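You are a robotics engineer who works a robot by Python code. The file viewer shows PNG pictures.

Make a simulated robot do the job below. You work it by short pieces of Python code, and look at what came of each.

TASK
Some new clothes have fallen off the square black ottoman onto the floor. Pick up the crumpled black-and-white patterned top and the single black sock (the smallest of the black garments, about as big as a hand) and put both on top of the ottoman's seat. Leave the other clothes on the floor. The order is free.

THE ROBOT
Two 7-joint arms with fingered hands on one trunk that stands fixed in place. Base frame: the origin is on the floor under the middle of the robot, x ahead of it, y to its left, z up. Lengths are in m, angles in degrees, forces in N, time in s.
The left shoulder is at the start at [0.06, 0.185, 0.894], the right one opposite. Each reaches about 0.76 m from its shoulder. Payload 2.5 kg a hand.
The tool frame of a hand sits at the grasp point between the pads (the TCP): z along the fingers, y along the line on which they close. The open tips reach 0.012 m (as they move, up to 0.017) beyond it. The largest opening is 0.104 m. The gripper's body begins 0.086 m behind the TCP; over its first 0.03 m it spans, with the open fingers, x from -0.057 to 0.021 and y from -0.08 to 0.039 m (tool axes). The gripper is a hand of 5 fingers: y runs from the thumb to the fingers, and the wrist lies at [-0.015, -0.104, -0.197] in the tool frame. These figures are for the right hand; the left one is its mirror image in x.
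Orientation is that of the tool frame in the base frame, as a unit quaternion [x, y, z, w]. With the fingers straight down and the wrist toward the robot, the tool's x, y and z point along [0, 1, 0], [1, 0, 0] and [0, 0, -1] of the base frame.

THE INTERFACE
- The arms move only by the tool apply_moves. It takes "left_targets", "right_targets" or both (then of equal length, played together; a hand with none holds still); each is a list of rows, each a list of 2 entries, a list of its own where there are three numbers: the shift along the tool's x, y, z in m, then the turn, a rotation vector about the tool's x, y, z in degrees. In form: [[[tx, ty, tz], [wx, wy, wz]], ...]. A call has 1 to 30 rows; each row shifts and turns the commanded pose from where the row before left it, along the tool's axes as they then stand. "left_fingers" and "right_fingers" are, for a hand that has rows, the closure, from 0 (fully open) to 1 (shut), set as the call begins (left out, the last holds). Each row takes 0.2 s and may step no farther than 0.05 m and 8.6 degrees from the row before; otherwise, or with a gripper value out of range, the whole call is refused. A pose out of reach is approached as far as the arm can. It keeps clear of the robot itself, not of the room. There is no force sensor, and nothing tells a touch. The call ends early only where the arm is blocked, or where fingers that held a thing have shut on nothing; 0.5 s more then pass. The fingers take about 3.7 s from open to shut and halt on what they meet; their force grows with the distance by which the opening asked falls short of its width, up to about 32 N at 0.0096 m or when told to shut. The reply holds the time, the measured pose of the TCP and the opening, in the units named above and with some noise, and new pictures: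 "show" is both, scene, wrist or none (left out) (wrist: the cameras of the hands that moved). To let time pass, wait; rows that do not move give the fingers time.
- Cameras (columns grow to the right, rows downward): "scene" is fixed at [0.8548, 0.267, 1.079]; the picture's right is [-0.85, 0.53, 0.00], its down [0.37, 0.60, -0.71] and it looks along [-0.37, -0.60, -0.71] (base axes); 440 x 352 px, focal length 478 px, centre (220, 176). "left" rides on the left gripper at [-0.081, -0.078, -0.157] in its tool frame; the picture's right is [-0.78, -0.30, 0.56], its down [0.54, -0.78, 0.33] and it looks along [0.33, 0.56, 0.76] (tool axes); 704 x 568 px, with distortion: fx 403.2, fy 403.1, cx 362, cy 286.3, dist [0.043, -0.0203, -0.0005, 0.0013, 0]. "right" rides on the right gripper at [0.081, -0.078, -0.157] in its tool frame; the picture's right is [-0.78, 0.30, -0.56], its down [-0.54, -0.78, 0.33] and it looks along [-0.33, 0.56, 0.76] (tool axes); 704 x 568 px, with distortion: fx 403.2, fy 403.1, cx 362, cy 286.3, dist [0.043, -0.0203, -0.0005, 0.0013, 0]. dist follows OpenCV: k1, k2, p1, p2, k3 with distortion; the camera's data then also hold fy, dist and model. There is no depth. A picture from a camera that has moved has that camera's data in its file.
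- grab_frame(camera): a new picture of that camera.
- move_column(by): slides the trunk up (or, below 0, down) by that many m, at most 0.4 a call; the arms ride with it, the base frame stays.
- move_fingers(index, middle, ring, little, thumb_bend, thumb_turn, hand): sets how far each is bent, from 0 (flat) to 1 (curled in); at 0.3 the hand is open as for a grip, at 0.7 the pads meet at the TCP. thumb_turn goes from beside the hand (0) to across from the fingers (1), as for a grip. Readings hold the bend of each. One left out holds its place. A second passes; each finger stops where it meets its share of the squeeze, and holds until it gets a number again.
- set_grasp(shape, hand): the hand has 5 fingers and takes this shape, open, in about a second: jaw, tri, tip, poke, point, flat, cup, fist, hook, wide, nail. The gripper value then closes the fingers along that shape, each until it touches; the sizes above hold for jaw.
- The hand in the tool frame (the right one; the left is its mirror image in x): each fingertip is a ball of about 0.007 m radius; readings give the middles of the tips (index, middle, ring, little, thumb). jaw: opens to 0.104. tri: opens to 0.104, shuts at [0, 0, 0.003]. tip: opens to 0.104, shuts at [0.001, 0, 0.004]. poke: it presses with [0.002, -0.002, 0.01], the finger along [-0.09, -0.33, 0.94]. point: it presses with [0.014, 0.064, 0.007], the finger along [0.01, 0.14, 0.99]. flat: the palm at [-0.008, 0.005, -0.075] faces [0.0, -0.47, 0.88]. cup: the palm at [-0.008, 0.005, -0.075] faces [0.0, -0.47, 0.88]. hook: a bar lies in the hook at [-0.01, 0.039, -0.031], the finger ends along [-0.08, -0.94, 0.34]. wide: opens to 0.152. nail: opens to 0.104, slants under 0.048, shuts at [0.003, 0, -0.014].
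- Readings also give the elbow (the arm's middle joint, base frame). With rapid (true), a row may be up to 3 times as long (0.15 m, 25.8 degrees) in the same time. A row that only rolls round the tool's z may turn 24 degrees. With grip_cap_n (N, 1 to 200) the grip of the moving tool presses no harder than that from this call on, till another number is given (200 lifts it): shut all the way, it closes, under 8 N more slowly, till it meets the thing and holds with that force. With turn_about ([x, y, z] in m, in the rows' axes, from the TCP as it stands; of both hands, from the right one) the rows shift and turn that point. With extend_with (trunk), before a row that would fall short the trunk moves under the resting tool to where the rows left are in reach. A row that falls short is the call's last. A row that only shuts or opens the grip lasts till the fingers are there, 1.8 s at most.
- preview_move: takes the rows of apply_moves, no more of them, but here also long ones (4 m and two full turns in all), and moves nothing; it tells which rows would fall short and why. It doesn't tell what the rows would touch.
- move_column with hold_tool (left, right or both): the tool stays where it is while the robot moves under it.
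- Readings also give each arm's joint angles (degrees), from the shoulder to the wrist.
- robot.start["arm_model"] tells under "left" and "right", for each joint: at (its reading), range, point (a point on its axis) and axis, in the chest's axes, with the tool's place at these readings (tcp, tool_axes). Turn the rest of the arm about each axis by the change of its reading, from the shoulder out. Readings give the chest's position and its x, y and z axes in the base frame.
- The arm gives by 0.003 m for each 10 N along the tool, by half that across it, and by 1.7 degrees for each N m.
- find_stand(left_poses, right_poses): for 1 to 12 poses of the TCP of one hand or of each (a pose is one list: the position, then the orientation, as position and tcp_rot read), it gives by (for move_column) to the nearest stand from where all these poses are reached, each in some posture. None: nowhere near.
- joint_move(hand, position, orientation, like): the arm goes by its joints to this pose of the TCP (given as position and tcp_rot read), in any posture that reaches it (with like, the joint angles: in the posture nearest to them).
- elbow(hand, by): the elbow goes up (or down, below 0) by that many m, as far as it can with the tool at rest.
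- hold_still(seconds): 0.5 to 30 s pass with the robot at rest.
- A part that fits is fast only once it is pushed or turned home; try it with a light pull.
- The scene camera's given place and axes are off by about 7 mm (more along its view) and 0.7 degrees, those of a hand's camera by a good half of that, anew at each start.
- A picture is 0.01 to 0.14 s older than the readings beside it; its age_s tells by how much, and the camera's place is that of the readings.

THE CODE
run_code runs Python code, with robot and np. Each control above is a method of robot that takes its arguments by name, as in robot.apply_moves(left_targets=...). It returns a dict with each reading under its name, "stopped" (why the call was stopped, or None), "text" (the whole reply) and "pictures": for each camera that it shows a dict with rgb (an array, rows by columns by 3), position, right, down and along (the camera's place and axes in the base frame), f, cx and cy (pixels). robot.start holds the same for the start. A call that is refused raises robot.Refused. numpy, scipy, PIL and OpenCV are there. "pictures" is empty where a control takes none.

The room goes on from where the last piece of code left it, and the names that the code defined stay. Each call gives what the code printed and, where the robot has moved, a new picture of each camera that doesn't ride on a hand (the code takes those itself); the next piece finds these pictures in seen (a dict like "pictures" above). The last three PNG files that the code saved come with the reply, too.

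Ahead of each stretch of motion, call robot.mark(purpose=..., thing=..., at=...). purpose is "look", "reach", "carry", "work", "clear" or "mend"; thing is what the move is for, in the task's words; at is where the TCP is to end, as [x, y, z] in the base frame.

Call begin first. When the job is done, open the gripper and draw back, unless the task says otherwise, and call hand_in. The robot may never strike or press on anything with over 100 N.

Request:
begin()

```text
The code runs in /workdir/runs/start0.
time_s: 0.0
left_position: [0.3813, 0.0243, 0.6461]
left_tcp_rot: [0.707, 0.707, -0.001, -0.001]
left_gripper_width: 0.1037
left_shape: jaw
left_bend: [0.3, 0.3, 0.3, 0.3, 0.3, 0.97]
left_fingertips: [[-0.0057, 0.0583, 0.0028], [0.0112, 0.0585, 0.0037], [0.0286, 0.0593, 0.0005], [0.0434, 0.0571, -0.0197], [-0.0003, -0.0595, 0.0022]]
left_joint angles: [19.2, -1.8, -36.7, 128.4, -13.0, -114.4, 29.5]
left_elbow: [0.1652, 0.165, 0.6439]
right_position: [0.3822, -0.3303, 0.6483]
right_tcp_rot: [0.707, 0.707, 0.0, -0.001]
right_gripper_width: 0.1036
right_shape: jaw
right_bend: [0.3, 0.3, 0.3, 0.3, 0.3, 0.97]
right_fingertips: [[0.0059, 0.0583, 0.0035], [-0.0106, 0.0593, 0.0042], [-0.028, 0.0589, 0.0], [-0.0431, 0.0572, -0.0187], [0.0001, -0.0589, 0.0021]]
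right_joint angles: [-29.4, 71.6, 27.6, 126.3, 57.8, -64.0, 29.6]
right_elbow: [0.0385, -0.4442, 0.8192]
trunk travel left (down, up): [-0.289, 0.651]
chest position: [0.0001, -0.0005, 0.8949]
chest axes: [[1.0, -0.0002, 0.0], [0.0002, 1.0, 0.0], [0.0, 0.0, 1.0]]
at 0 s; pictures: scene
```

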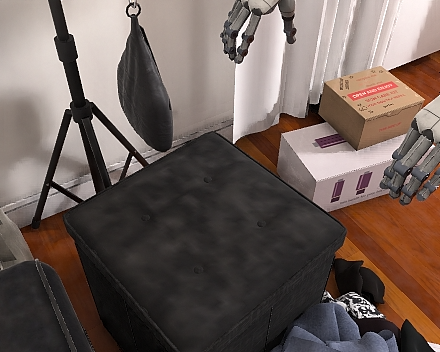

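```python
from PIL import Image
import json
def save(p,name,s=1):
    im=Image.fromarray(p['rgb'].astype('uint8'))
    if s!=1: im=im.resize((int(im.width*s),int(im.height*s)),Image.LANCZOS)
    im.save(name)
P={}
for c in ['scene','left','right']:
    r=robot.grab_frame(camera=c)
    p=r['pictures'][c]; P[c]=p
    print(c,{k:v for k,v in p.items() if k!='rgb'})
    save(p,c+'.png',2.5 if c=='scene' else 1.5)
print(robot.start['arm_model'])
print(robot.start.keys())
```

```text
scene {'position': array([0.8548, 0.267 , 1.079 ]), 'right': array([-0.8494,  0.5277,  0.    ]), 'down': array([ 0.3742,  0.6023, -0.7052]), 'along': array([-0.3721, -0.599 , -0.709 ]), 'f': 477.7, 'cx': 220.0, 'cy': 176.0, 'age_s': 0.11}
left {'position': array([ 0.3058, -0.055 ,  0.8032]), 'right': array([-0.2987, -0.7762, -0.5553]), 'down': array([-0.7771,  0.5355, -0.3306]), 'along': array([ 0.554 ,  0.3328, -0.7631]), 'f': 403.2, 'cx': 362.0, 'cy': 286.3, 'fy': 403.1, 'dist': array([ 0.043 , -0.0203, -0.0005,  0.0013,  0.    ]), 'model': 'radial', 'age_s': 0.118}
right {'position': array([ 0.3035, -0.2507,  0.8036]), 'right': array([ 0.2941, -0.7754,  0.5588]), 'down': array([-0.7771, -0.5344, -0.3325]), 'along': array([ 0.5564, -0.3365, -0.7597]), 'f': 403.2, 'cx': 362.0, 'cy': 286.3, 'fy': 403.1, 'dist': array([ 0.043 , -0.0203, -0.0005,  0.0013,  0.    ]), 'model': 'radial', 'age_s': 0.118}
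{'left': {'at': [19.21, -1.78, -36.68, 128.39, -13.05, -114.42, 29.52], 'range': [[-66.0, 170.0], [-23.0, 147.0], [-147.0, 147.0], [2.0, 144.0], [-164.0, 164.0], [-115.0, 115.0], [-172.0, 172.0]], 'point': [[0.06, 0.1262, 0.0], [0.06, 0.185, 0.0], [0.0866, 0.1825, -0.0765], [0.1638, 0.1647, -0.2492], [0.2103, 0.1195, -0.1934], [0.2783, 0.0401, -0.0508], [0.3114, 0.0401, -0.0947]], 'axis': [[0.0, -1.0, 0.0], [0.9443, 0.0, 0.3291], [-0.3289, 0.031, 0.9439], [-0.5722, -0.8016, -0.173], [-0.3846, 0.4487, -0.8067], [-0.3939, -0.8701, -0.2962], [-0.6011, 0.0001, 0.7992]], 'slides': [False, False, False, False, False, False, False], 'tcp': [0.3826, 0.0251, -0.2481], 'tool_axes': [[0.0002, 1.0, 0.0], [1.0, -0.0002, -0.0009], [-0.0009, 0.0, -1.0]]}, 'right': {'at': [-29.44, 71.61, 27.58, 126.3, 57.82, -63.99, 29.57], 'range': [[-66.0, 170.0], [-23.0, 147.0], [-147.0, 147.0], [2.0, 144.0], [-164.0, 164.0], [-115.0, 115.0], [-172.0, 172.0]], 'point': [[0.06, -0.1262, 0.0], [0.06, -0.185, 0.0], [0.0474, -0.2619, -0.0223], [0.0379, -0.4441, -0.0753], [0.121, -0.4242, -0.0703], [0.2779, -0.3457, -0.0491], [0.311, -0.3457, -0.0931]], 'axis': [[0.0, -1.0, 0.0], [-0.8709, 0.0, 0.4915], [-0.1551, -0.9489, -0.2748], [0.0102, -0.2797, 0.96], [0.8879, 0.4441, 0.1199], [0.3946, -0.8694, 0.2973], [0.6017, 0.0001, -0.7987]], 'slides': [False, False, False, False, False, False, False], 'tcp': [0.3824, -0.3307, -0.2464], 'tool_axes': [[-0.0006, 1.0, -0.0004], [1.0, 0.0006, -0.0001], [-0.0001, -0.0004, -1.0]]}}
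dict_keys(['stopped', 'text', 'time_s', 'left_position', 'left_tcp_rot', 'left_gripper_width', 'left_shape', 'left_bend', 'left_fingertips', 'left_joint angles', 'left_elbow', 'right_position', 'right_tcp_rot', 'right_gripper_width', 'right_shape', 'right_bend', 'right_fingertips', 'right_joint angles', 'right_elbow', 'trunk travel left (down, up)', 'chest position', 'chest axes', 'pictures', 'arm_model'])
at 0 s; pictures: scene.png, left.png, right.png
```

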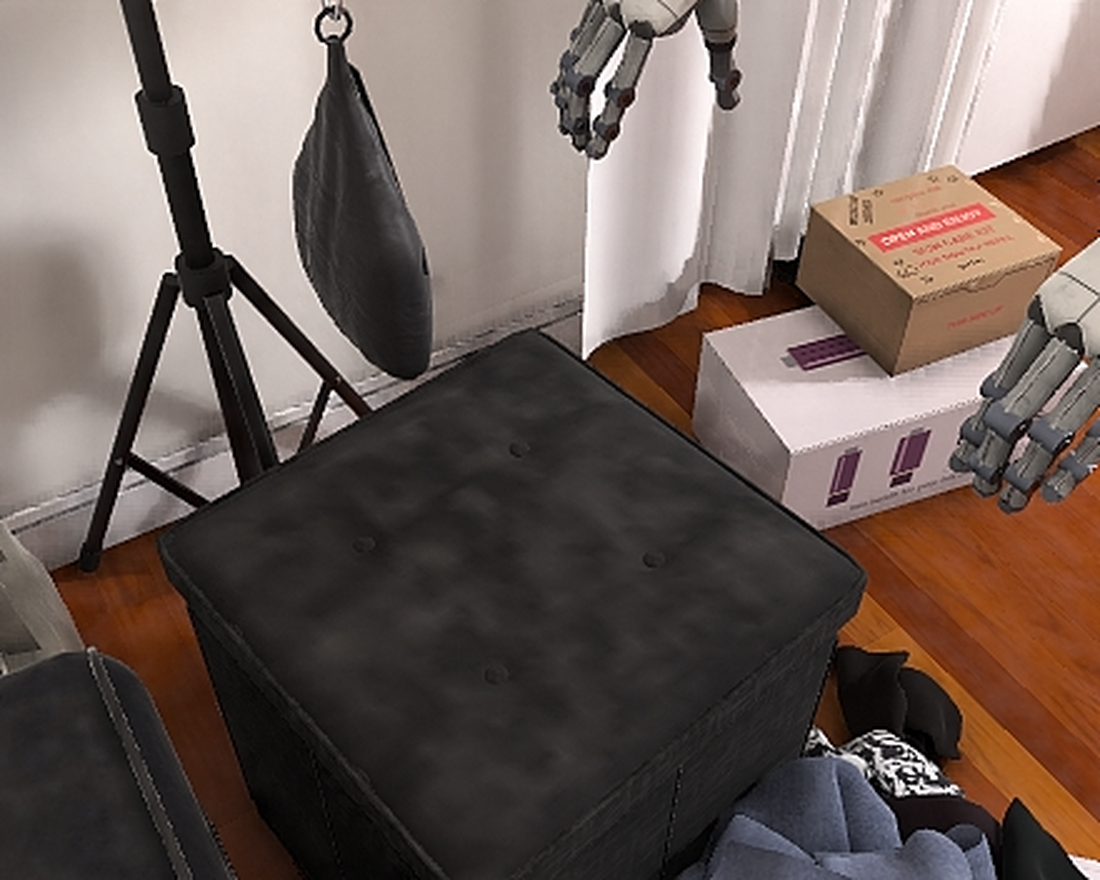

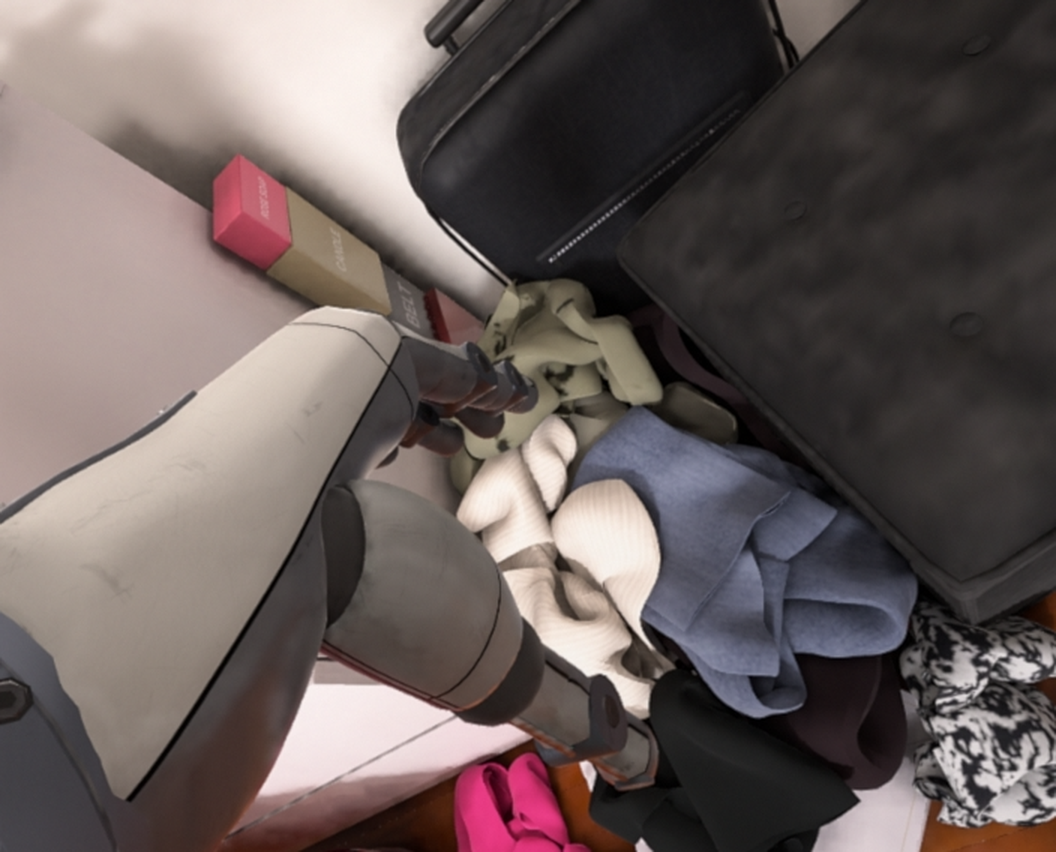

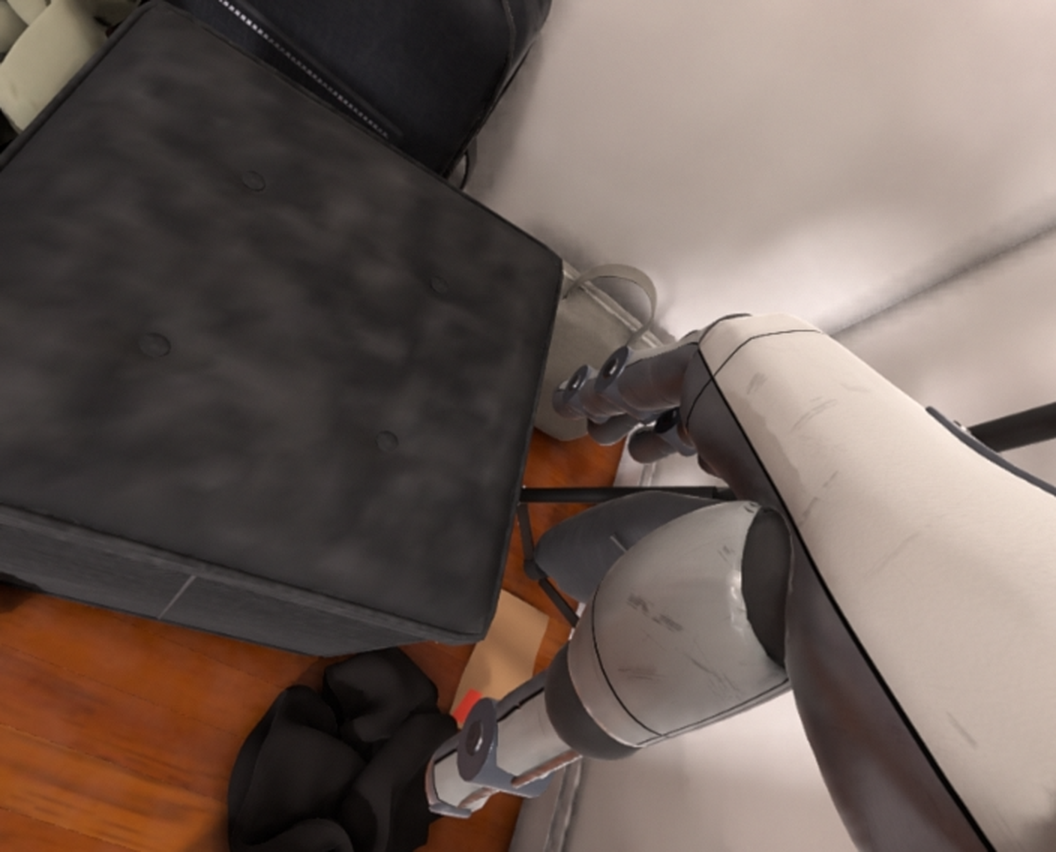

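```python
import cv2
from scipy.spatial.transform import Rotation as R
np.set_printoptions(precision=4,suppress=True)
def ray(p,u,v):
    if 'dist' in p:
        K=np.array([[p['f'],0,p['cx']],[0,p['fy'],p['cy']],[0,0,1]])
        x,y=cv2.undistortPoints(np.array([[[u,v]]],float),K,np.array(p['dist']))[0,0]
    else:
        x,y=(u-p['cx'])/p['f'],(v-p['cy'])/p['f']
    d=x*np.array(p['right'])+y*np.array(p['down'])+np.array(p['along'])
    return np.array(p['position']),d/np.linalg.norm(d)
def onz(p,u,v,z):
    o,d=ray(p,u,v); return o+d*(z-o[2])/d[2]
def tri(*obs):
    A=np.zeros((3,3));b=np.zeros(3);rs=[]
    for p,u,v in obs:
        o,d=ray(p,u,v);M=np.eye(3)-np.outer(d,d);A+=M;b+=M@o;rs.append((o,M))
    X=np.linalg.solve(A,b)
    return X,[round(float(np.linalg.norm(M@(X-o))),4) for o,M in rs]
def proj(p,X):
    X=np.atleast_2d(X)-p['position']
    c=np.stack([X@p['right'],X@p['down'],X@p['along']],1)
    if 'dist' in p:
        K=np.array([[p['f'],0,p['cx']],[0,p['fy'],p['cy']],[0,0,1]])
        return cv2.projectPoints(c,np.zeros(3),np.zeros(3),K,np.array(p['dist']))[0][:,0]
    return c[:,:2]/c[:,2:]*p['f']+[p['cx'],p['cy']]
S,L,Rr=P['scene'],P['left'],P['right']
s=lambda u,v:(S,u/2.5,v/2.5)
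l=lambda u,v:(L,u/1.5,v/1.5)
rr=lambda u,v:(Rr,u/1.5,v/1.5)
print('buttons')
print(tri(s(518,450),rr(387,441)))
print(tri(s(364,544),rr(438,285)))
print(tri(s(497,675),rr(253,181),l(795,210)))
print(tri(s(654,560),rr(154,345),l(965,324)))
print('corners')
print(tri(s(537,328),rr(487,636)))
print(tri(s(160,540),rr(562,260)))
print(tri(s(866,570),l(962,585)))
print(tri(rr(150,2),l(620,250)))
for n,(u,v) in dict(sock1=(840,650),sock2=(960,755),sockc=(900,700),top=(880,760),blk=(1030,830)).items():
    print(n,onz(*s(u,v),0.02),onz(*s(u,v),0.05))
for n,(u,v) in dict(top1=(920,610),top2=(940,820),topc=(1000,720),blk=(730,780),plum=(850,720),blue=(760,580)).items():
    print(n,onz(*l(u,v),0.02),onz(*l(u,v),0.06))
for n,(u,v) in dict(b1=(380,660),b2=(240,800),b3=(440,730)).items():
    print(n,onz(*rr(u,v),0.02),onz(*rr(u,v),0.06))
def crop(p,box,name,s=4,gamma=1):
    a=p['rgb'].astype(float)/255
    a=(a**gamma*255).astype('uint8')
    im=Image.fromarray(a).crop(box); im=im.resize((int(im.width*s),int(im.height*s)),Image.BICUBIC); im.save(name)
crop(S,(300,230,440,352),'c1.png',7,0.55)
crop(Rr,(120,400,360,568),'c2.png',4,0.55)
crop(L,(380,370,704,568),'c3.png',3,0.55)
```

```text
buttons
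(array([ 0.5187, -0.3199,  0.3863]), [0.0021, 0.0021])
(array([ 0.6697, -0.2915,  0.3927]), [0.0014, 0.0014])
(array([ 0.642 , -0.1387,  0.3923]), [0.0028, 0.0025, 0.0018])
(array([ 0.4906, -0.1652,  0.389 ]), [0.0045, 0.0043, 0.001])
corners
(array([ 0.4233, -0.4528,  0.3815]), [0.0019, 0.0019])
(array([ 0.7987, -0.3829,  0.3902]), [0.0027, 0.0027])
(array([ 0.3606, -0.0785,  0.3828]), [0.0036, 0.0036])
(array([ 0.7105, -0.0136,  0.4049]), [0.0007, 0.0007])
sock1 [ 0.2032 -0.197   0.02  ] [ 0.2216 -0.1838  0.05  ]
sock2 [ 0.1863 -0.0394  0.02  ] [ 0.2052 -0.0307  0.05  ]
sockc [ 0.1923 -0.1176  0.02  ] [ 0.2111 -0.1067  0.05  ]
top [ 0.2574 -0.0771  0.02  ] [ 0.2743 -0.0674  0.05  ]
blk [0.1881 0.0525 0.02  ] [0.207  0.0586 0.05  ]
top1 [ 0.3989 -0.0453  0.02  ] [ 0.3941 -0.0458  0.06  ]
top2 [0.2299 0.0475 0.02  ] [0.2338 0.0423 0.06  ]
topc [ 0.287 -0.048  0.02 ] [ 0.2879 -0.0484  0.06  ]
blk [0.3191 0.2264 0.02  ] [0.3184 0.212  0.06  ]
plum [0.3304 0.0752 0.02  ] [0.3291 0.0686 0.06  ]
blue [0.498 0.087 0.02 ] [0.4881 0.0798 0.06  ]
b1 [ 0.4423 -0.5014  0.02  ] [ 0.4352 -0.4886  0.06  ]
b2 [ 0.2671 -0.4257  0.02  ] [ 0.269  -0.4168  0.06  ]
b3 [ 0.3988 -0.6114  0.02  ] [ 0.394 -0.593  0.06 ]
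at 0 s; pictures: c1.png, c2.png, c3.png
```

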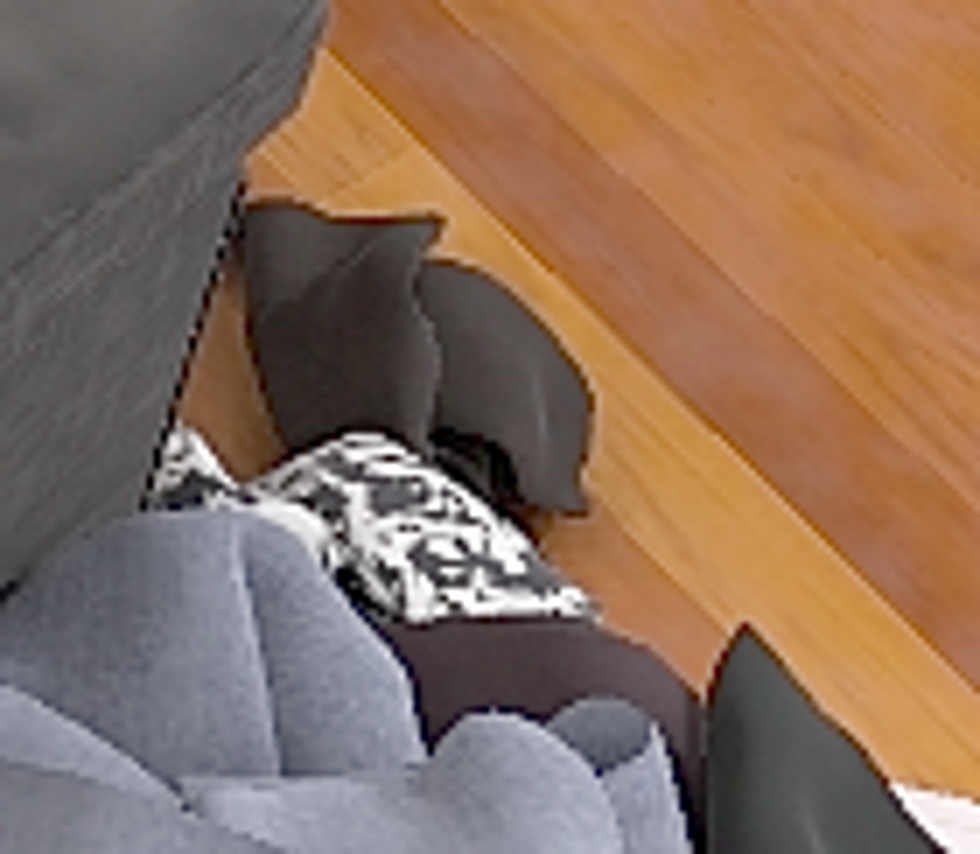

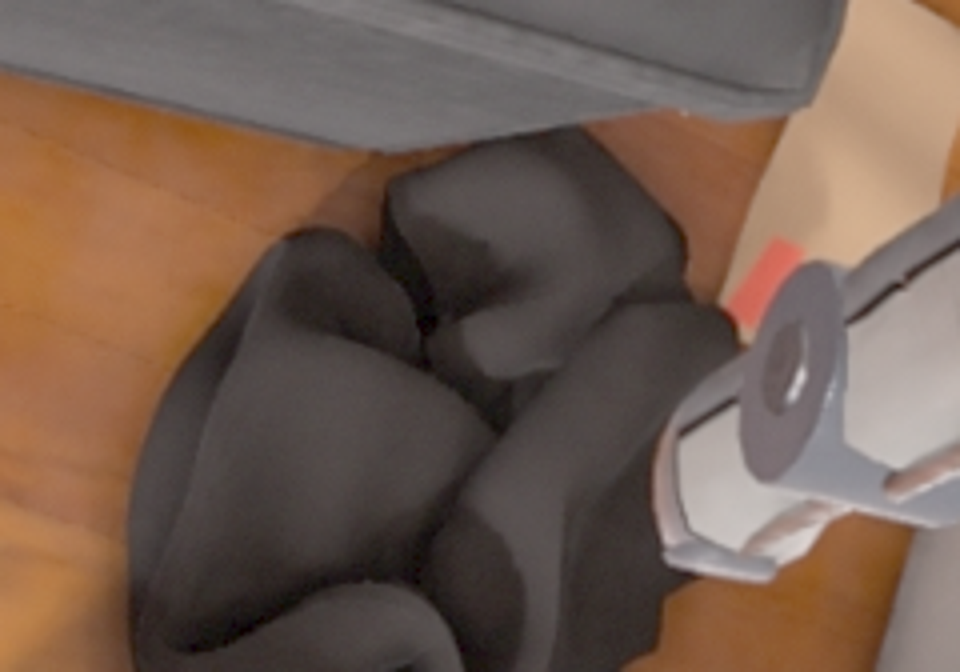

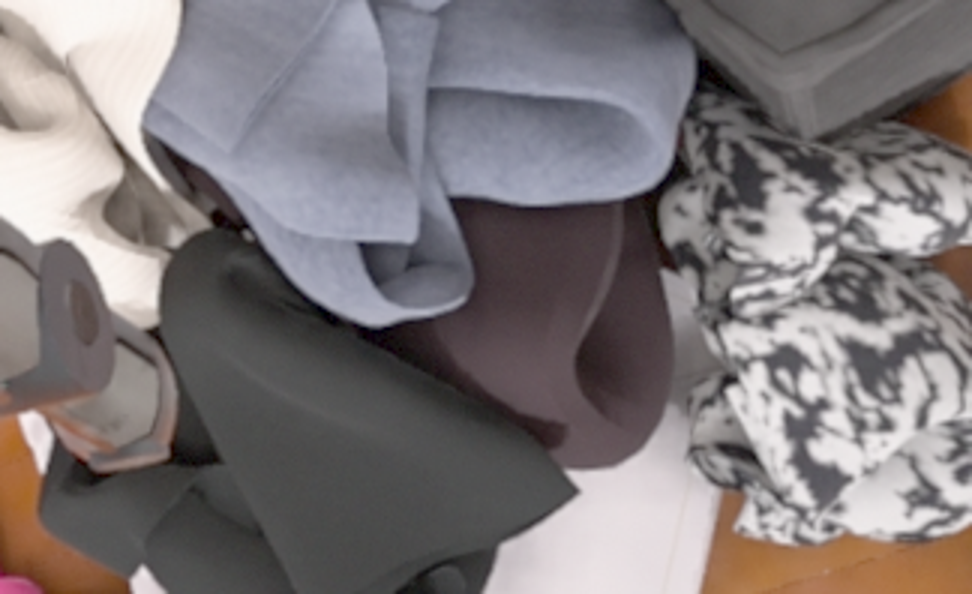

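```python
def ortho(p,z,xr,yr,res,name=None,gamma=0.6,grid=0.05):
    xs=np.arange(xr[1],xr[0],-res); ys=np.arange(yr[1],yr[0],-res)
    XX,YY=np.meshgrid(xs,ys,indexing='ij')
    X=np.stack([XX.ravel(),YY.ravel(),np.full(XX.size,z)],1)
    D=X-p['position']
    c=np.stack([D@p['right'],D@p['down'],D@p['along']],1)
    x,y=c[:,0]/c[:,2],c[:,1]/c[:,2]
    bad=(c[:,2]<=0)|(x*x+y*y>1.8)
    if 'dist' in p:
        k1,k2,p1,p2,k3=p['dist']; r2=x*x+y*y; k=1+k1*r2+k2*r2*r2
        x,y=x*k+2*p1*x*y+p2*(r2+2*x*x),y*k+p1*(r2+2*y*y)+2*p2*x*y
    u=x*p['f']+p['cx']; v=y*p.get('fy',p['f'])+p['cy']; u[bad]=-10
    a=((p['rgb']/255.)**gamma*255).astype('uint8')
    im=cv2.remap(a,u.reshape(XX.shape).astype('f4'),v.reshape(XX.shape).astype('f4'),cv2.INTER_CUBIC)
    for gx in np.arange(np.ceil(xr[0]/grid)*grid,xr[1],grid):
        r=int((xr[1]-gx)/res); im[min(r,im.shape[0]-1),::3]=(0,255,255); cv2.putText(im,'%.2f'%gx,(0,r-2),0,0.4,(0,255,0))
    for gy in np.arange(np.ceil(yr[0]/grid)*grid,yr[1],grid):
        c_=int((yr[1]-gy)/res); im[::3,min(c_,im.shape[1]-1)]=(0,255,255); cv2.putText(im,'%.2f'%gy,(c_+2,12),0,0.4,(0,255,0))
    if name: Image.fromarray(im).save(name)
    return im
ortho(S,0.03,(-0.15,0.55),(-0.65,0.35),0.001,'o1.png')
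ortho(L,0.05,(0.05,0.75),(-0.35,0.65),0.001,'o2.png')
ortho(Rr,0.03,(0.05,0.75),(-0.85,0.15),0.001,'o3.png')
```

```text
at 0 s; pictures: o1.png, o2.png, o3.png
```

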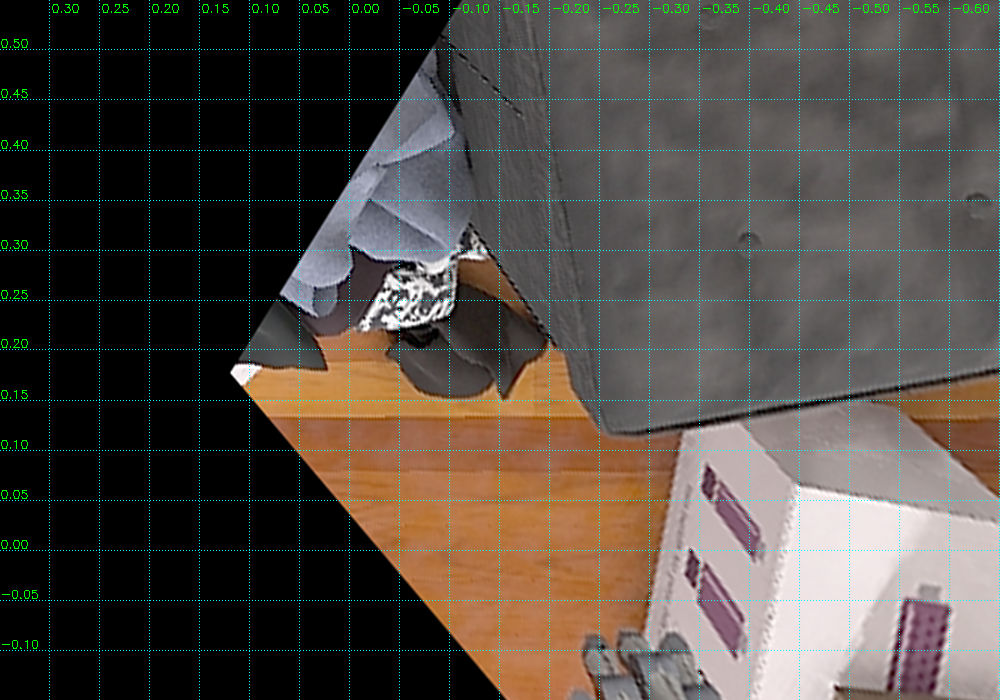

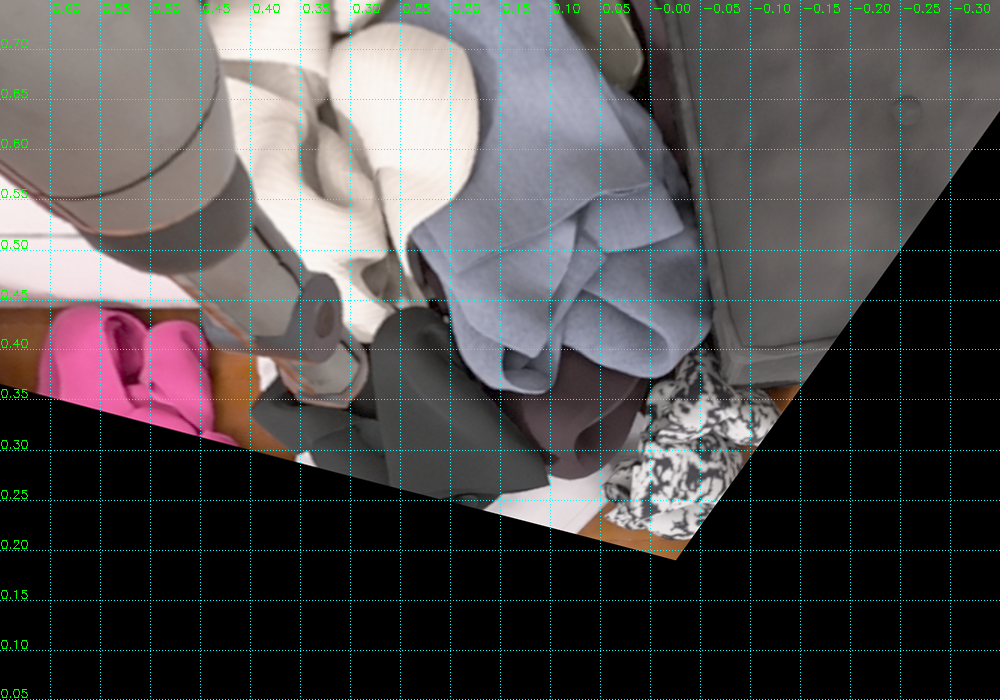

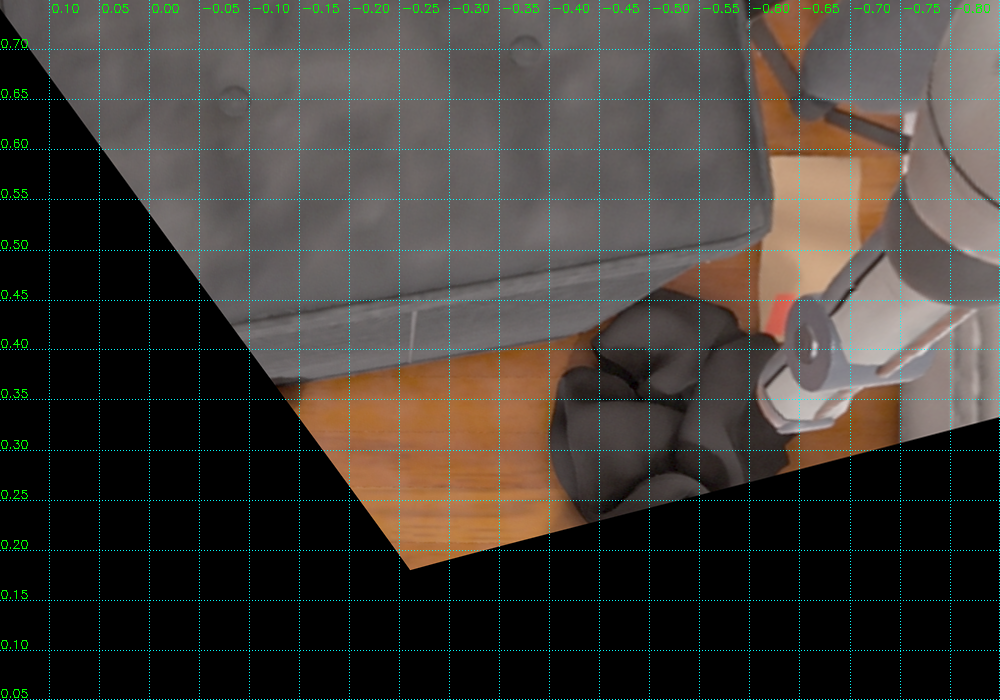

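```python
from scipy.spatial.transform import Slerp
from scipy.interpolate import PchipInterpolator
R0=R.from_matrix(np.array([[0,1,0],[1,0,0],[0,0,-1]]).T)
def ori(yaw=0,pitch=0,roll=0):
    # yaw about base z; pitch>0: fingers point forward (away from wrist side); roll about tool y
    return R.from_euler('z',yaw,degrees=True)*R.from_euler('y',-pitch,degrees=True)*R.from_euler('x',roll,degrees=True)*R0
def pose(p,r): return list(map(float,p))+list(map(float,r.as_quat()))
st=robot.start
def cur(h): return np.array(st[h+'_position']),R.from_quat(st[h+'_tcp_rot'])
def path(h,wps,v=0.035,w=6.5,n=None,start=None):
    p0,r0=start if start else cur(h)
    ps=np.array([p0]+[np.array(x[0],float) for x in wps]); rs=R.concatenate([r0]+[x[1] for x in wps])
    seg=[max(np.linalg.norm(ps[i+1]-ps[i])/v,np.degrees((rs[i].inv()*rs[i+1]).magnitude())/w,1e-3) for i in range(len(wps))]
    t=np.r_[0,np.cumsum(seg)]
    if n is None: n=int(np.ceil(t[-1]))+2
    wt=np.ones(n)
    if n>=5: wt[[0,-1]]=0.4; wt[[1,-2]]=0.8
    elif n>=3: wt[[0,-1]]=0.6
    tt=np.clip(np.cumsum(wt)/wt.sum()*t[-1],0,t[-1])
    Pp=PchipInterpolator(t,ps)(tt); Q=Slerp(t,rs)(tt)
    rows=[];pp,rp=p0,r0
    for i in range(n):
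        rows.append([rp.inv().apply(Pp[i]-pp).tolist(),(rp.inv()*Q[i]).as_rotvec(degrees=True).tolist()]); pp,rp=Pp[i],Q[i]
    return rows
def brief(r,hs=('left','right')):
    print('t',r['time_s'],'stopped',r['stopped'],'chest',r['chest position'])
    for h in hs: print(h,r[h+'_position'],r[h+'_tcp_rot'],'w',r[h+'_gripper_width'],'bend',r[h+'_bend'],'q',r[h+'_joint angles'],'elb',r[h+'_elbow'])
print(robot.find_stand(left_poses=[pose([0.28,-0.03,0.02],ori(0))])['text'])
print(robot.find_stand(left_poses=[pose([0.28,-0.03,0.02],ori(-45))])['text'])
print(robot.find_stand(left_poses=[pose([0.28,-0.03,0.02],ori(-90))])['text'])
print(robot.find_stand(right_poses=[pose([0.21,-0.11,0.015],ori(0))])['text'])
print(robot.find_stand(right_poses=[pose([0.21,-0.11,0.015],ori(45))])['text'])
print(robot.find_stand(left_poses=[pose([0.28,-0.03,0.02],ori(-45)),pose([0.28,-0.03,0.5],ori(-45)),pose([0.53,-0.16,0.44],ori(-45))])['text'])
print(robot.find_stand(right_poses=[pose([0.21,-0.11,0.015],ori(0)),pose([0.25,-0.2,0.48],ori(0)),pose([0.52,-0.33,0.42],ori(0))])['text'])
```

```text
by: None
by: None
by: None
by: -0.2
by: -0.2
by: None
by: None
at 0 s; pictures: scene
```

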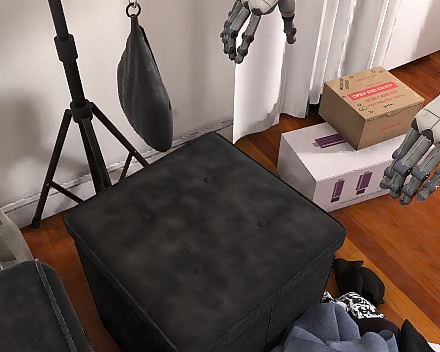

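```python
import time
def fs(h,*ps):
    r=robot.find_stand(**{h+'_poses':[pose(*x) for x in ps]}); return r['by']
t0=time.time()
for h in ['left','right']:
  for z in [0.02,0.05]:
    for pitch in [0,15]:
        sg=-1 if h=='left' else 1
        print(h,z,pitch,[(y*sg,fs(h,([0.28,-0.03,z],ori(y*sg,pitch)))) for y in [-20,0,20,45,70,90]])
print(time.time()-t0)
```

```text
left 0.02 0 [(20, None), (0, None), (-20, None), (-45, None), (-70, None), (-90, None)]
left 0.02 15 [(20, None), (0, None), (-20, None), (-45, None), (-70, None), (-90, None)]
left 0.05 0 [(20, None), (0, -0.2), (-20, None), (-45, -0.2), (-70, -0.2), (-90, None)]
left 0.05 15 [(20, None), (0, None), (-20, None), (-45, None), (-70, None), (-90, None)]
right 0.02 0 [(-20, None), (0, None), (20, -0.2), (45, None), (70, None), (90, None)]
right 0.02 15 [(-20, None), (0, None), (20, None), (45, None), (70, None), (90, None)]
right 0.05 0 [(-20, -0.2), (0, -0.2), (20, -0.2), (45, -0.2), (70, -0.2), (90, None)]
right 0.05 15 [(-20, None), (0, -0.2), (20, -0.2), (45, -0.2), (70, None), (90, None)]
2.7562003135681152
at 0 s; pictures: scene
```

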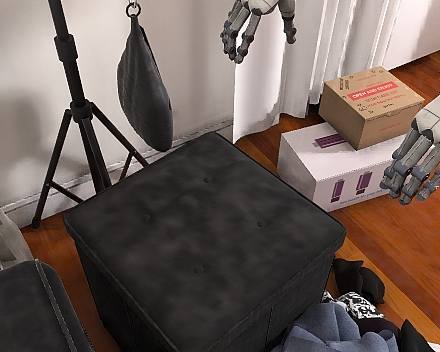

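```python
from scipy.optimize import least_squares
AM=robot.start['arm_model']
def fk(h,q,cz):
    m=AM[h]; Rm=np.eye(3); t=np.zeros(3); pts=[]
    for i in range(7):
        p=np.array(m['point'][i]); a=np.array(m['axis'][i]); a/=np.linalg.norm(a)
        pts.append(Rm@p+t)
        Ri=cv2.Rodrigues(a*np.radians(q[i]-m['at'][i]))[0]
        t=t+Rm@(p-Ri@p); Rm=Rm@Ri
    o=np.array([0,0,cz])
    return Rm@np.array(m['tcp'])+t+o,Rm@np.array(m['tool_axes']).T,np.array(pts)+o
def ik(h,p,r,cz,q0):
    rg=np.array(AM[h]['range']); M=r.as_matrix(); q0=np.clip(q0,rg[:,0]+.1,rg[:,1]-.1)
    def f(q):
        a,b,_=fk(h,q,cz)
        return np.r_[(a-p)*100,cv2.Rodrigues(b@M.T)[0].ravel()*30,(q-q0)*0.001]
    s_=least_squares(f,q0,bounds=(rg[:,0],rg[:,1]),max_nfev=60)
    a,b,pts=fk(h,s_.x,cz)
    return s_.x,np.linalg.norm(a-p),np.degrees(np.linalg.norm(s_.fun[3:6])/30),pts
def chain(h,seq,q=None):
    q=np.array(st[h+'_joint angles']) if q is None else q
    for p,o,cz in seq:
        q,e,er,pts=ik(h,np.array(p),ori(*o),cz,q)
        print(p,o,cz,'err %.3f %.1f'%(e,er),q.round(0),'elb',pts[3].round(2),'wr',pts[5].round(2))
chain('left',[([0.28,-0.03,0.5],(-10,),0.894),([0.28,-0.03,0.25],(-10,),0.64),([0.28,-0.03,0.12],(-20,),0.64),([0.28,-0.03,0.02],(-20,),0.64),([0.28,-0.03,0.3],(-20,),0.64),([0.28,-0.03,0.45],(-30,15),0.64),([0.3,-0.03,0.55],(-30,25),0.64),([0.53,-0.16,0.55],(-30,25),0.64),([0.53,-0.16,0.43],(-30,10),0.64)])
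print()
chain('right',[([0.24,-0.3,0.6],(0,),0.894),([0.21,-0.11,0.25],(10,),0.64),([0.21,-0.11,0.015],(10,),0.64),([0.23,-0.2,0.3],(0,),0.64),([0.28,-0.25,0.48],(0,20),0.64),([0.52,-0.32,0.48],(0,10),0.64),([0.52,-0.32,0.42],(0,0),0.64)])
rows=path('left',[([0.28,-0.03,0.52],ori(0))]); rows2=path('right',[([0.24,-0.30,0.60],ori(0))],n=len(rows))
print(robot.preview_move(left_targets=rows,right_targets=rows2)['text'])
```

```text
[0.28, -0.03, 0.5] (-10,) 0.894 err 0.000 0.0 [  3.  15. -64. 122. -21. -88.  53.] elb [0.08 0.24 0.63] wr [0.18 0.   0.7 ]
[0.28, -0.03, 0.25] (-10,) 0.64 err 0.000 0.0 [  3.  14. -64. 122. -21. -89.  53.] elb [0.08 0.23 0.37] wr [0.18 0.   0.45]
[0.28, -0.03, 0.12] (-20,) 0.64 err 0.000 0.0 [  5.  19. -69.  96. -21. -58.  60.] elb [0.09 0.25 0.38] wr [0.19 0.02 0.32]
[0.28, -0.03, 0.02] (-20,) 0.64 err 0.000 0.0 [  8.   9. -74.  64. -32. -39.  78.] elb [0.1  0.21 0.37] wr [0.19 0.02 0.22]
[0.28, -0.03, 0.3] (-20,) 0.64 err 0.000 0.0 [  3.  12. -59. 132. -14. -94.  37.] elb [0.09 0.23 0.37] wr [0.19 0.02 0.5 ]
[0.28, -0.03, 0.45] (-30, 15) 0.64 err 0.032 3.4 [   1.  -17.  -51.  144.  -26. -107.   -1.] elb [0.08 0.09 0.39] wr [0.18 0.02 0.62]
[0.3, -0.03, 0.55] (-30, 25) 0.64 err 0.049 1.9 [  22.  -23.  -47.  144.  -21. -115.    2.] elb [0.16 0.07 0.42] wr [0.18 0.03 0.68]
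[0.53, -0.16, 0.55] (-30, 25) 0.64 err 0.000 0.0 [ 51. -22. -31.  89.   1. -80.  13.] elb [0.26 0.08 0.5 ] wr [ 0.38 -0.06  0.68]
[0.53, -0.16, 0.43] (-30, 10) 0.64 err 0.000 0.0 [ 51. -15. -41.  74.  10. -76.  20.] elb [0.27 0.1  0.49] wr [ 0.42 -0.08  0.61]

[0.24, -0.3, 0.6] (0,) 0.894 err 0.017 2.0 [-45.  22.  45. 144.  52. -74.  -5.] elb [-0.1  -0.3   0.71] wr [ 0.14 -0.34  0.79]
[0.21, -0.11, 0.25] (10,) 0.64 err 0.000 0.0 [-55.  -5. -11. 144.  -6. -53.  -9.] elb [-0.15 -0.16  0.47] wr [ 0.11 -0.14  0.45]
[0.21, -0.11, 0.015] (10,) 0.64 err 0.000 0.0 [-33.  -5.  -3.  80.   7. -11. -18.] elb [-0.07 -0.16  0.4 ] wr [ 0.11 -0.14  0.21]
[0.23, -0.2, 0.3] (0,) 0.64 err 0.040 1.9 [-36. -23.  25. 144.  21. -72. -36.] elb [-0.07 -0.09  0.43] wr [ 0.14 -0.23  0.46]
[0.28, -0.25, 0.48] (0, 20) 0.64 err 0.069 9.7 [   6.   18.   58.  144.   63. -115.   -9.] elb [ 0.1  -0.28  0.39] wr [ 0.16 -0.36  0.63]
[0.52, -0.32, 0.48] (0, 10) 0.64 err 0.000 0.0 [ 35.  32.   8. 104.  33. -94.   1.] elb [ 0.21 -0.33  0.46] wr [ 0.38 -0.34  0.66]
[0.52, -0.32, 0.42] (0, 0) 0.64 err 0.000 0.0 [ 34.  31.   3.  95.  31. -94.  -0.] elb [ 0.21 -0.32  0.46] wr [ 0.42 -0.34  0.62]
right hand would fall short: row 5, 6, 7 (row 5: joint 4 at its end (1 is at the shoulder); short by 0.014 m and 0.0 degrees; the last pose is in reach with the trunk moved by 0.05 m; with extend_with the robot looks for a place from which the rows are in reach)
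left fingertips at the last pose, as now bent (base frame): [[0.339, -0.035, 0.516], [0.341, -0.018, 0.515], [0.341, -0.001, 0.519], [0.338, 0.014, 0.538], [0.222, -0.029, 0.517]]
right fingertips at the last pose, as now bent (base frame): [[0.298, -0.295, 0.596], [0.299, -0.312, 0.595], [0.299, -0.329, 0.599], [0.297, -0.344, 0.618], [0.181, -0.301, 0.597]]
at 0 s; pictures: scene
```

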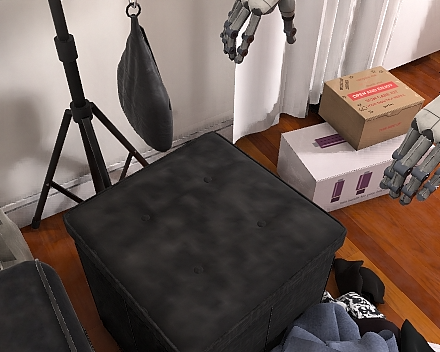

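```python
def height(p,base,top):
    b=onz(p,*base,0) if len(base)==2 else base
    o,d=ray(p,*top); k=((b-o)[:2]@d[:2])/(d[:2]@d[:2]); return o+k*d
wb=height(S,(820/2.5,528/2.5),(793/2.5,452/2.5)); print('white box',wb, height(S,(692/2.5,435/2.5),(703/2.5,335/2.5)))
bb=onz(S,892/2.5,375/2.5,0.16); print('brown',bb,height(S,bb,(916/2.5,298/2.5)))
def go(left=None,right=None,show='wrist',v=0.035,w=6.5,check=True,**kw):
    global st
    a={}
    n=max(len(path(h,x,v,w)) for h,x in (('left',left),('right',right)) if x)
    for h,x in (('left',left),('right',right)):
        if x: a[h+'_targets']=path(h,x,v,w,n=n)
    if check:
        t=robot.preview_move(**a)['text']
        if 'fall short' in t and 'would fall short' in t: print('NOT MOVED',t); return None
    st=robot.apply_moves(show=show,**a,**kw); brief(st,[h[:-8] for h in a]); return st
robot.mark(purpose='reach',thing='black-and-white patterned top',at=[0.28,-0.03,0.50])
r=go(left=[([0.28,-0.03,0.50],ori(-10))],right=[([0.26,-0.33,0.56],ori(0))])
if r:
    L1=robot.grab_frame(camera='left')['pictures']['left']; R1=robot.grab_frame(camera='right')['pictures']['right']
    crop(L1,(0,0,704,568),'l.png',1.5,0.7); crop(R1,(0,0,704,568),'r.png',1.5,0.7)
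    ortho(L1,0.04,(0.05,0.5),(-0.3,0.25),0.0006,'o.png')
```

```text
white box [ 0.1265 -0.3865  0.1153] [ 0.1302 -0.5571  0.1666]
brown [-0.0164 -0.3917  0.16  ] [-0.0182 -0.3893  0.2728]
t 2.0 stopped None chest [0.0001, -0.0005, 0.8947]
left [0.281, -0.0295, 0.4991] [0.766, 0.643, 0.001, 0.0] w 0.1037 bend [0.3, 0.3, 0.3, 0.3, 0.3, 0.97] q [0.8, 13.3, -62.1, 121.4, -22.6, -87.2, 50.6] elb [0.0734, 0.2314, 0.6301]
right [0.2594, -0.3303, 0.5591] [0.707, 0.707, 0.001, 0.0] w 0.1036 bend [0.3, 0.3, 0.3, 0.3, 0.3, 0.97] q [-52.3, 32.6, 38.1, 137.0, 47.0, -58.2, 2.6] elb [-0.1057, -0.3431, 0.747]
at 2 s; pictures: scene, l.png, r.png, o.png
```

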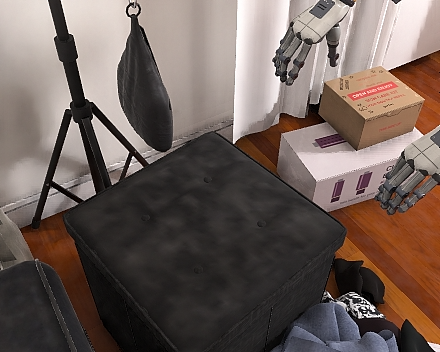

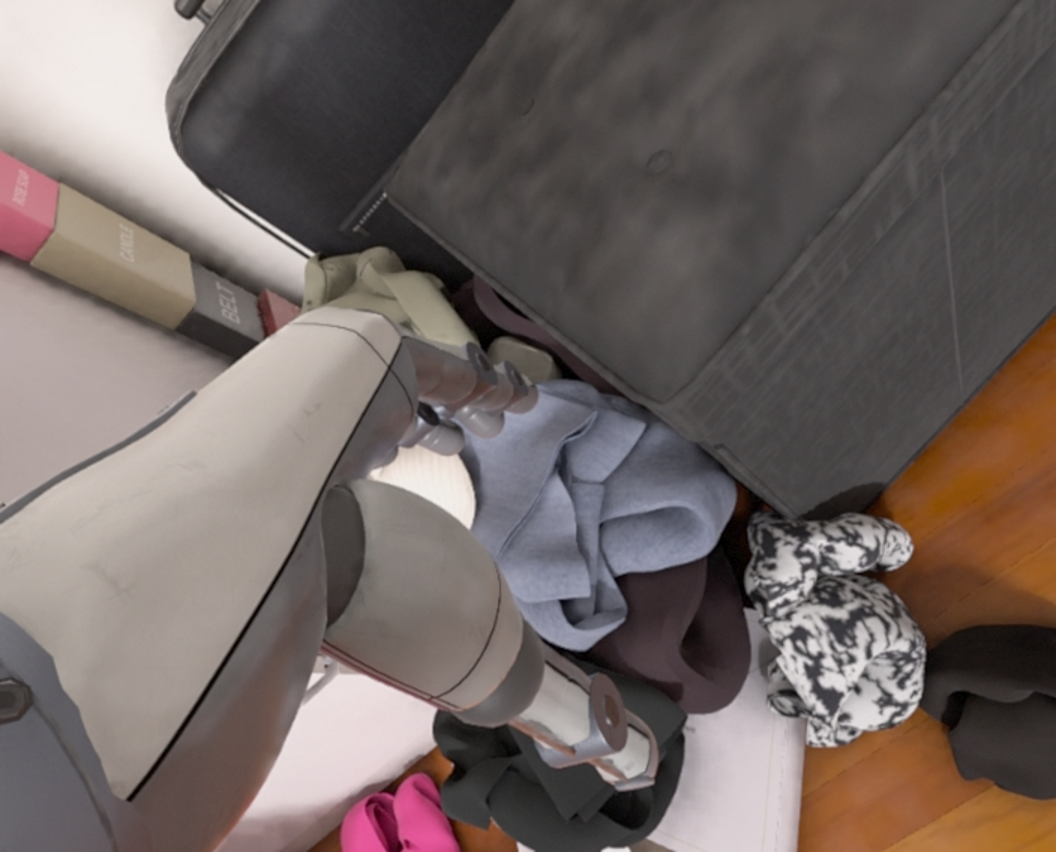

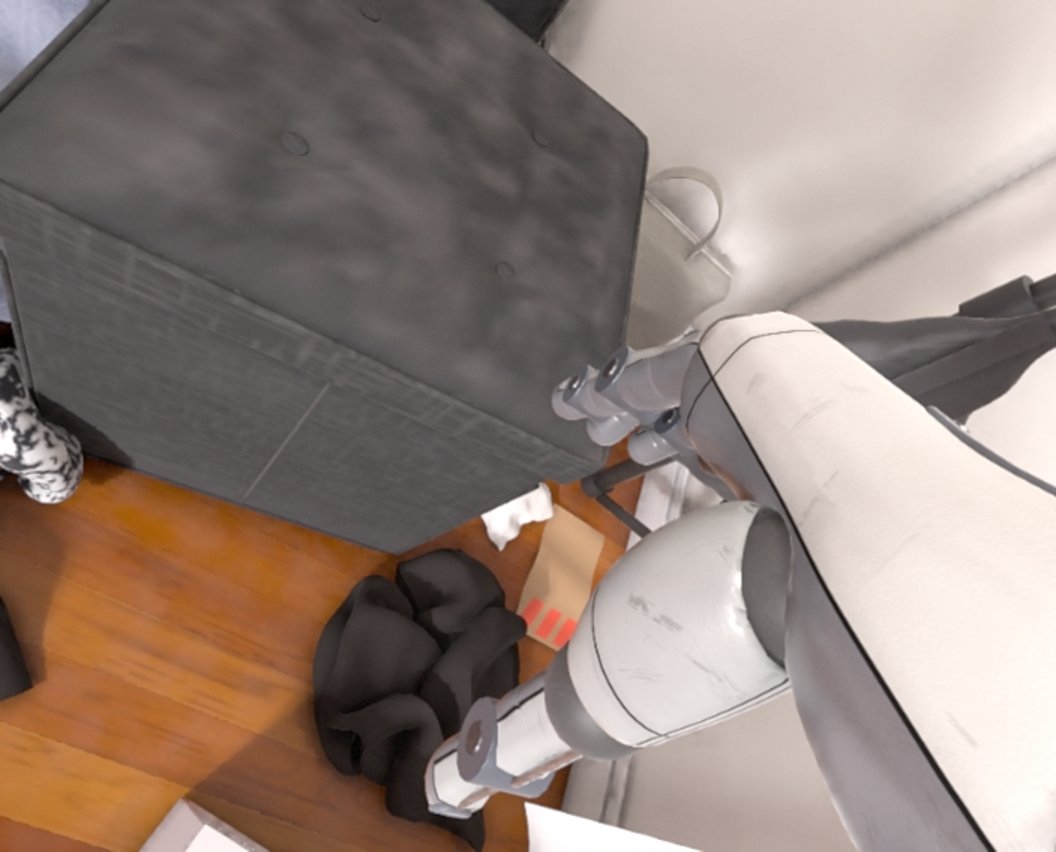

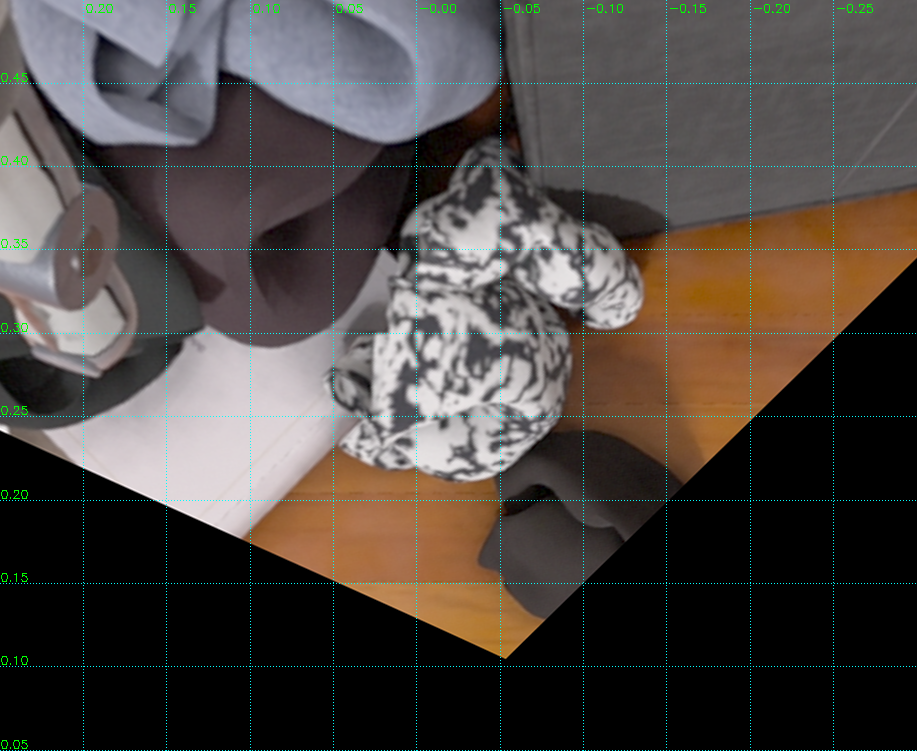

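```python
print('corner',tri(s(866,570),l(962,585),(L1,660/1.5,405/1.5)))
print('blue',tri(l(760,715),(L1,580/1.5,650/1.5)),tri(l(835,510),(L1,647/1.5,423/1.5)))
print('plum',tri(l(857,735),(L1,681/1.5,645/1.5)))
print('blk tip',tri(l(859,800),(L1,687/1.5,716/1.5),s(1016,797)))
def warp(p,z,xr,yr,res):
    xs=np.arange(xr[1],xr[0],-res); ys=np.arange(yr[1],yr[0],-res)
    XX,YY=np.meshgrid(xs,ys,indexing='ij')
    D=np.stack([XX,YY,np.zeros_like(XX)+z],-1)-p['position']
    cz=D@p['along']; x=D@p['right']/cz; y=D@p['down']/cz
    if 'dist' in p:
        k1,k2,p1,p2,k3=p['dist']; r2=x*x+y*y; k=1+k1*r2+k2*r2*r2
        x,y=x*k+2*p1*x*y+p2*(r2+2*x*x),y*k+p1*(r2+2*y*y)+2*p2*x*y
    return cv2.remap(p['rgb'].astype('f4'),(x*p['f']+p['cx']).astype('f4'),(y*p.get('fy',p['f'])+p['cy']).astype('f4'),cv2.INTER_LINEAR)
def sweep(ps,xr,yr,zs,res=0.001,sig=5):
    sc=[]
    G=lambda a:cv2.GaussianBlur(a,(0,0),sig)
    for z in zs:
        ims=[warp(p,z,xr,yr,res).mean(-1) for p in ps]; tot=0;k=0
        for i in range(len(ims)):
            for j in range(i):
                a,b=ims[i],ims[j]; ma,mb=G(a),G(b)
                tot=tot+(G(a*b)-ma*mb)/np.sqrt(np.maximum(G(a*a)-ma*ma,1)*np.maximum(G(b*b)-mb*mb,1));k+=1
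        sc.append(tot/k)
    sc=np.array(sc); return zs[sc.argmax(0)],sc.max(0)
def table(Z,C,xr,yr,step=10,th=0.7):
    print('     '+' '.join('%4d'%round((yr[1]-j*0.001)*1000) for j in range(0,Z.shape[1],step)))
    for i in range(0,Z.shape[0],step):
        print('%4d '%round((xr[1]-i*0.001)*1000)+' '.join('%4d'%round(Z[i,j]*1000) if C[i,j]>th else '   .' for j in range(0,Z.shape[1],step)))
xr,yr=(0.19,0.42),(-0.15,0.08)
Z,C=sweep([L,L1],xr,yr,np.arange(-0.01,0.16,0.002)); table(Z,C,xr,yr)
```

```text
corner (array([ 0.3623, -0.0757,  0.3879]), [0.0049, 0.0041, 0.0034])
blue (array([0.3491, 0.1056, 0.2284]), [0.0019, 0.0019]) (array([ 0.4796, -0.0373,  0.2006]), [0.0008, 0.0008])
plum (array([0.3139, 0.0456, 0.2008]), [0.0007, 0.0007])
blk tip (array([0.2771, 0.0682, 0.1917]), [0.0049, 0.0047, 0.0094])
       80   70   60   50   40   30   20   10    0  -10  -20  -30  -40  -50  -60  -70  -80  -90 -100 -110 -120 -130 -140
 420    .    .   44   28  144  124  104    .    .    .    .    .  158  158  156   36    .    .    .    .    .    .    .
 410    .    .    .   30  158  152  128  102    .  -10    .    .    .  158  156   58    .    .    .    .    .    .    .
 400    .    .    .    .    .    .  158  148    .    6    .    .    .  156  156   94    .    .    .    .    .    .    .
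 390    .    .    .    .    .    .    .  158  158    .    .    .  158  156  106  126    .    .    .   12    .    .    .
 380    .    .    .    .    .    .    .    .    .    .    .    .    .    .  116  118    .    .    .    .    .    .    .
 370    .    .    .    .    .    .    .    .    .    .    .    .    .  128  126  128    .  122  116  106   96   82   60
 360    .    .    .    .    .    .    .    .   86   90    .    .  132  136  136  132  128  122  116  106   96    .    2
 350  128    .    .    .    .    .    .   92   92   96    .    .  140  142  142  140  132  128    .    .   58    .    .
 340  152  158    .    .    .    .    .   98   94   98    .  144  146  144  142  142  138  132  122  110  104    .    .
 330   74   88    .    .    .    .  108  106   96    .    .  148  146  142  140  138  124  126  122  112  108    .    .
 320    .    .    .    .    .  108  112  110    .    .  134  138  140    .    .  100  106  118  114    .    .    .    .
 310    .    .    .    .  136  158  114    .    .  124  128  128  124  120    .   96   98  104    .    .    .    .    .
 300   16   22   48  132  158  116    .    .  124  124  126  126  122  118  110  102   96   88    .    .    .    .    .
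 290  154    .  142  132  126  126    .  118  120  122  124  124  122  116  112  106    .   70    .    .    .    .    .
 280  150  146  140  134  130   96  100  114  118  120  120  120  120  114  112  106   90    .    .    .    .    .    .
 270  146  144  140  136   98  100  102  110  112  114  116  116  116  112  110  102    .   -6    .    .    .    .    .
 260  142  144  140   86   88   86   96  106  108  110  112  112  112  110  106    .    .    .    .    .    .    .    .
 250   60   74   76   62    .    .   90  104  104  104  104  106  108  106    .    .    .    .    .    .    .    .    .
 240    .    .   38   44   48   50    .   98   96   98    .    .   70   74    .    .    .    .    .    .    .    .    .
 230    .    8   10    .   44   44    .    .   62   64   66   68   68    .  -10    .    .    .    .    .    .    .    .
 220    8    8    8   22   38   38   40   36   56   58   60   62    .    .  -10    .    .    .    .    .    .    .    .
 210   14    .    .    .    .    .    .  158   52   56   58   56   54   22    .    .    .    .    .    .    .    .    .
 200    .    .    .    .    .    .    .    .    .    .    .    .    .    .    .    .    .    .    .    .    .    .    .
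at 2 s; pictures: none, as the robot has not moved
```

```python
def avg(c,n=6):
    ps=[robot.grab_frame(camera=c)['pictures'][c] for _ in range(n)]
    p=dict(ps[-1]); p['rgb']=np.mean([q['rgb'] for q in ps],0)
    for k in ['position','right','down','along']: p[k]=np.mean([q[k] for q in ps],0)
    return p
L1=avg('left');R1=avg('right');S1=avg('scene')
crop(L1,(440,310,704,550),'a.png',4,0.6)
crop(S1,(310,245,410,335),'b.png',10,0.6)
crop(L,(540,380,704,568),'c.png',5,0.6)
print(L1['position'],robot.grab_frame(camera='left')['time_s'])
```

```text
Traceback (most recent call last):
  File "code9", line 11, in <module>
    print(L1['position'],robot.grab_frame(camera='left')['time_s'])
                         ~~~~~~~~~~~~~~~~~~~~~~~~~~~~~~~^^^^^^^^^^
KeyError: 'time_s'
at 2 s; pictures: a.png, b.png, c.png
```

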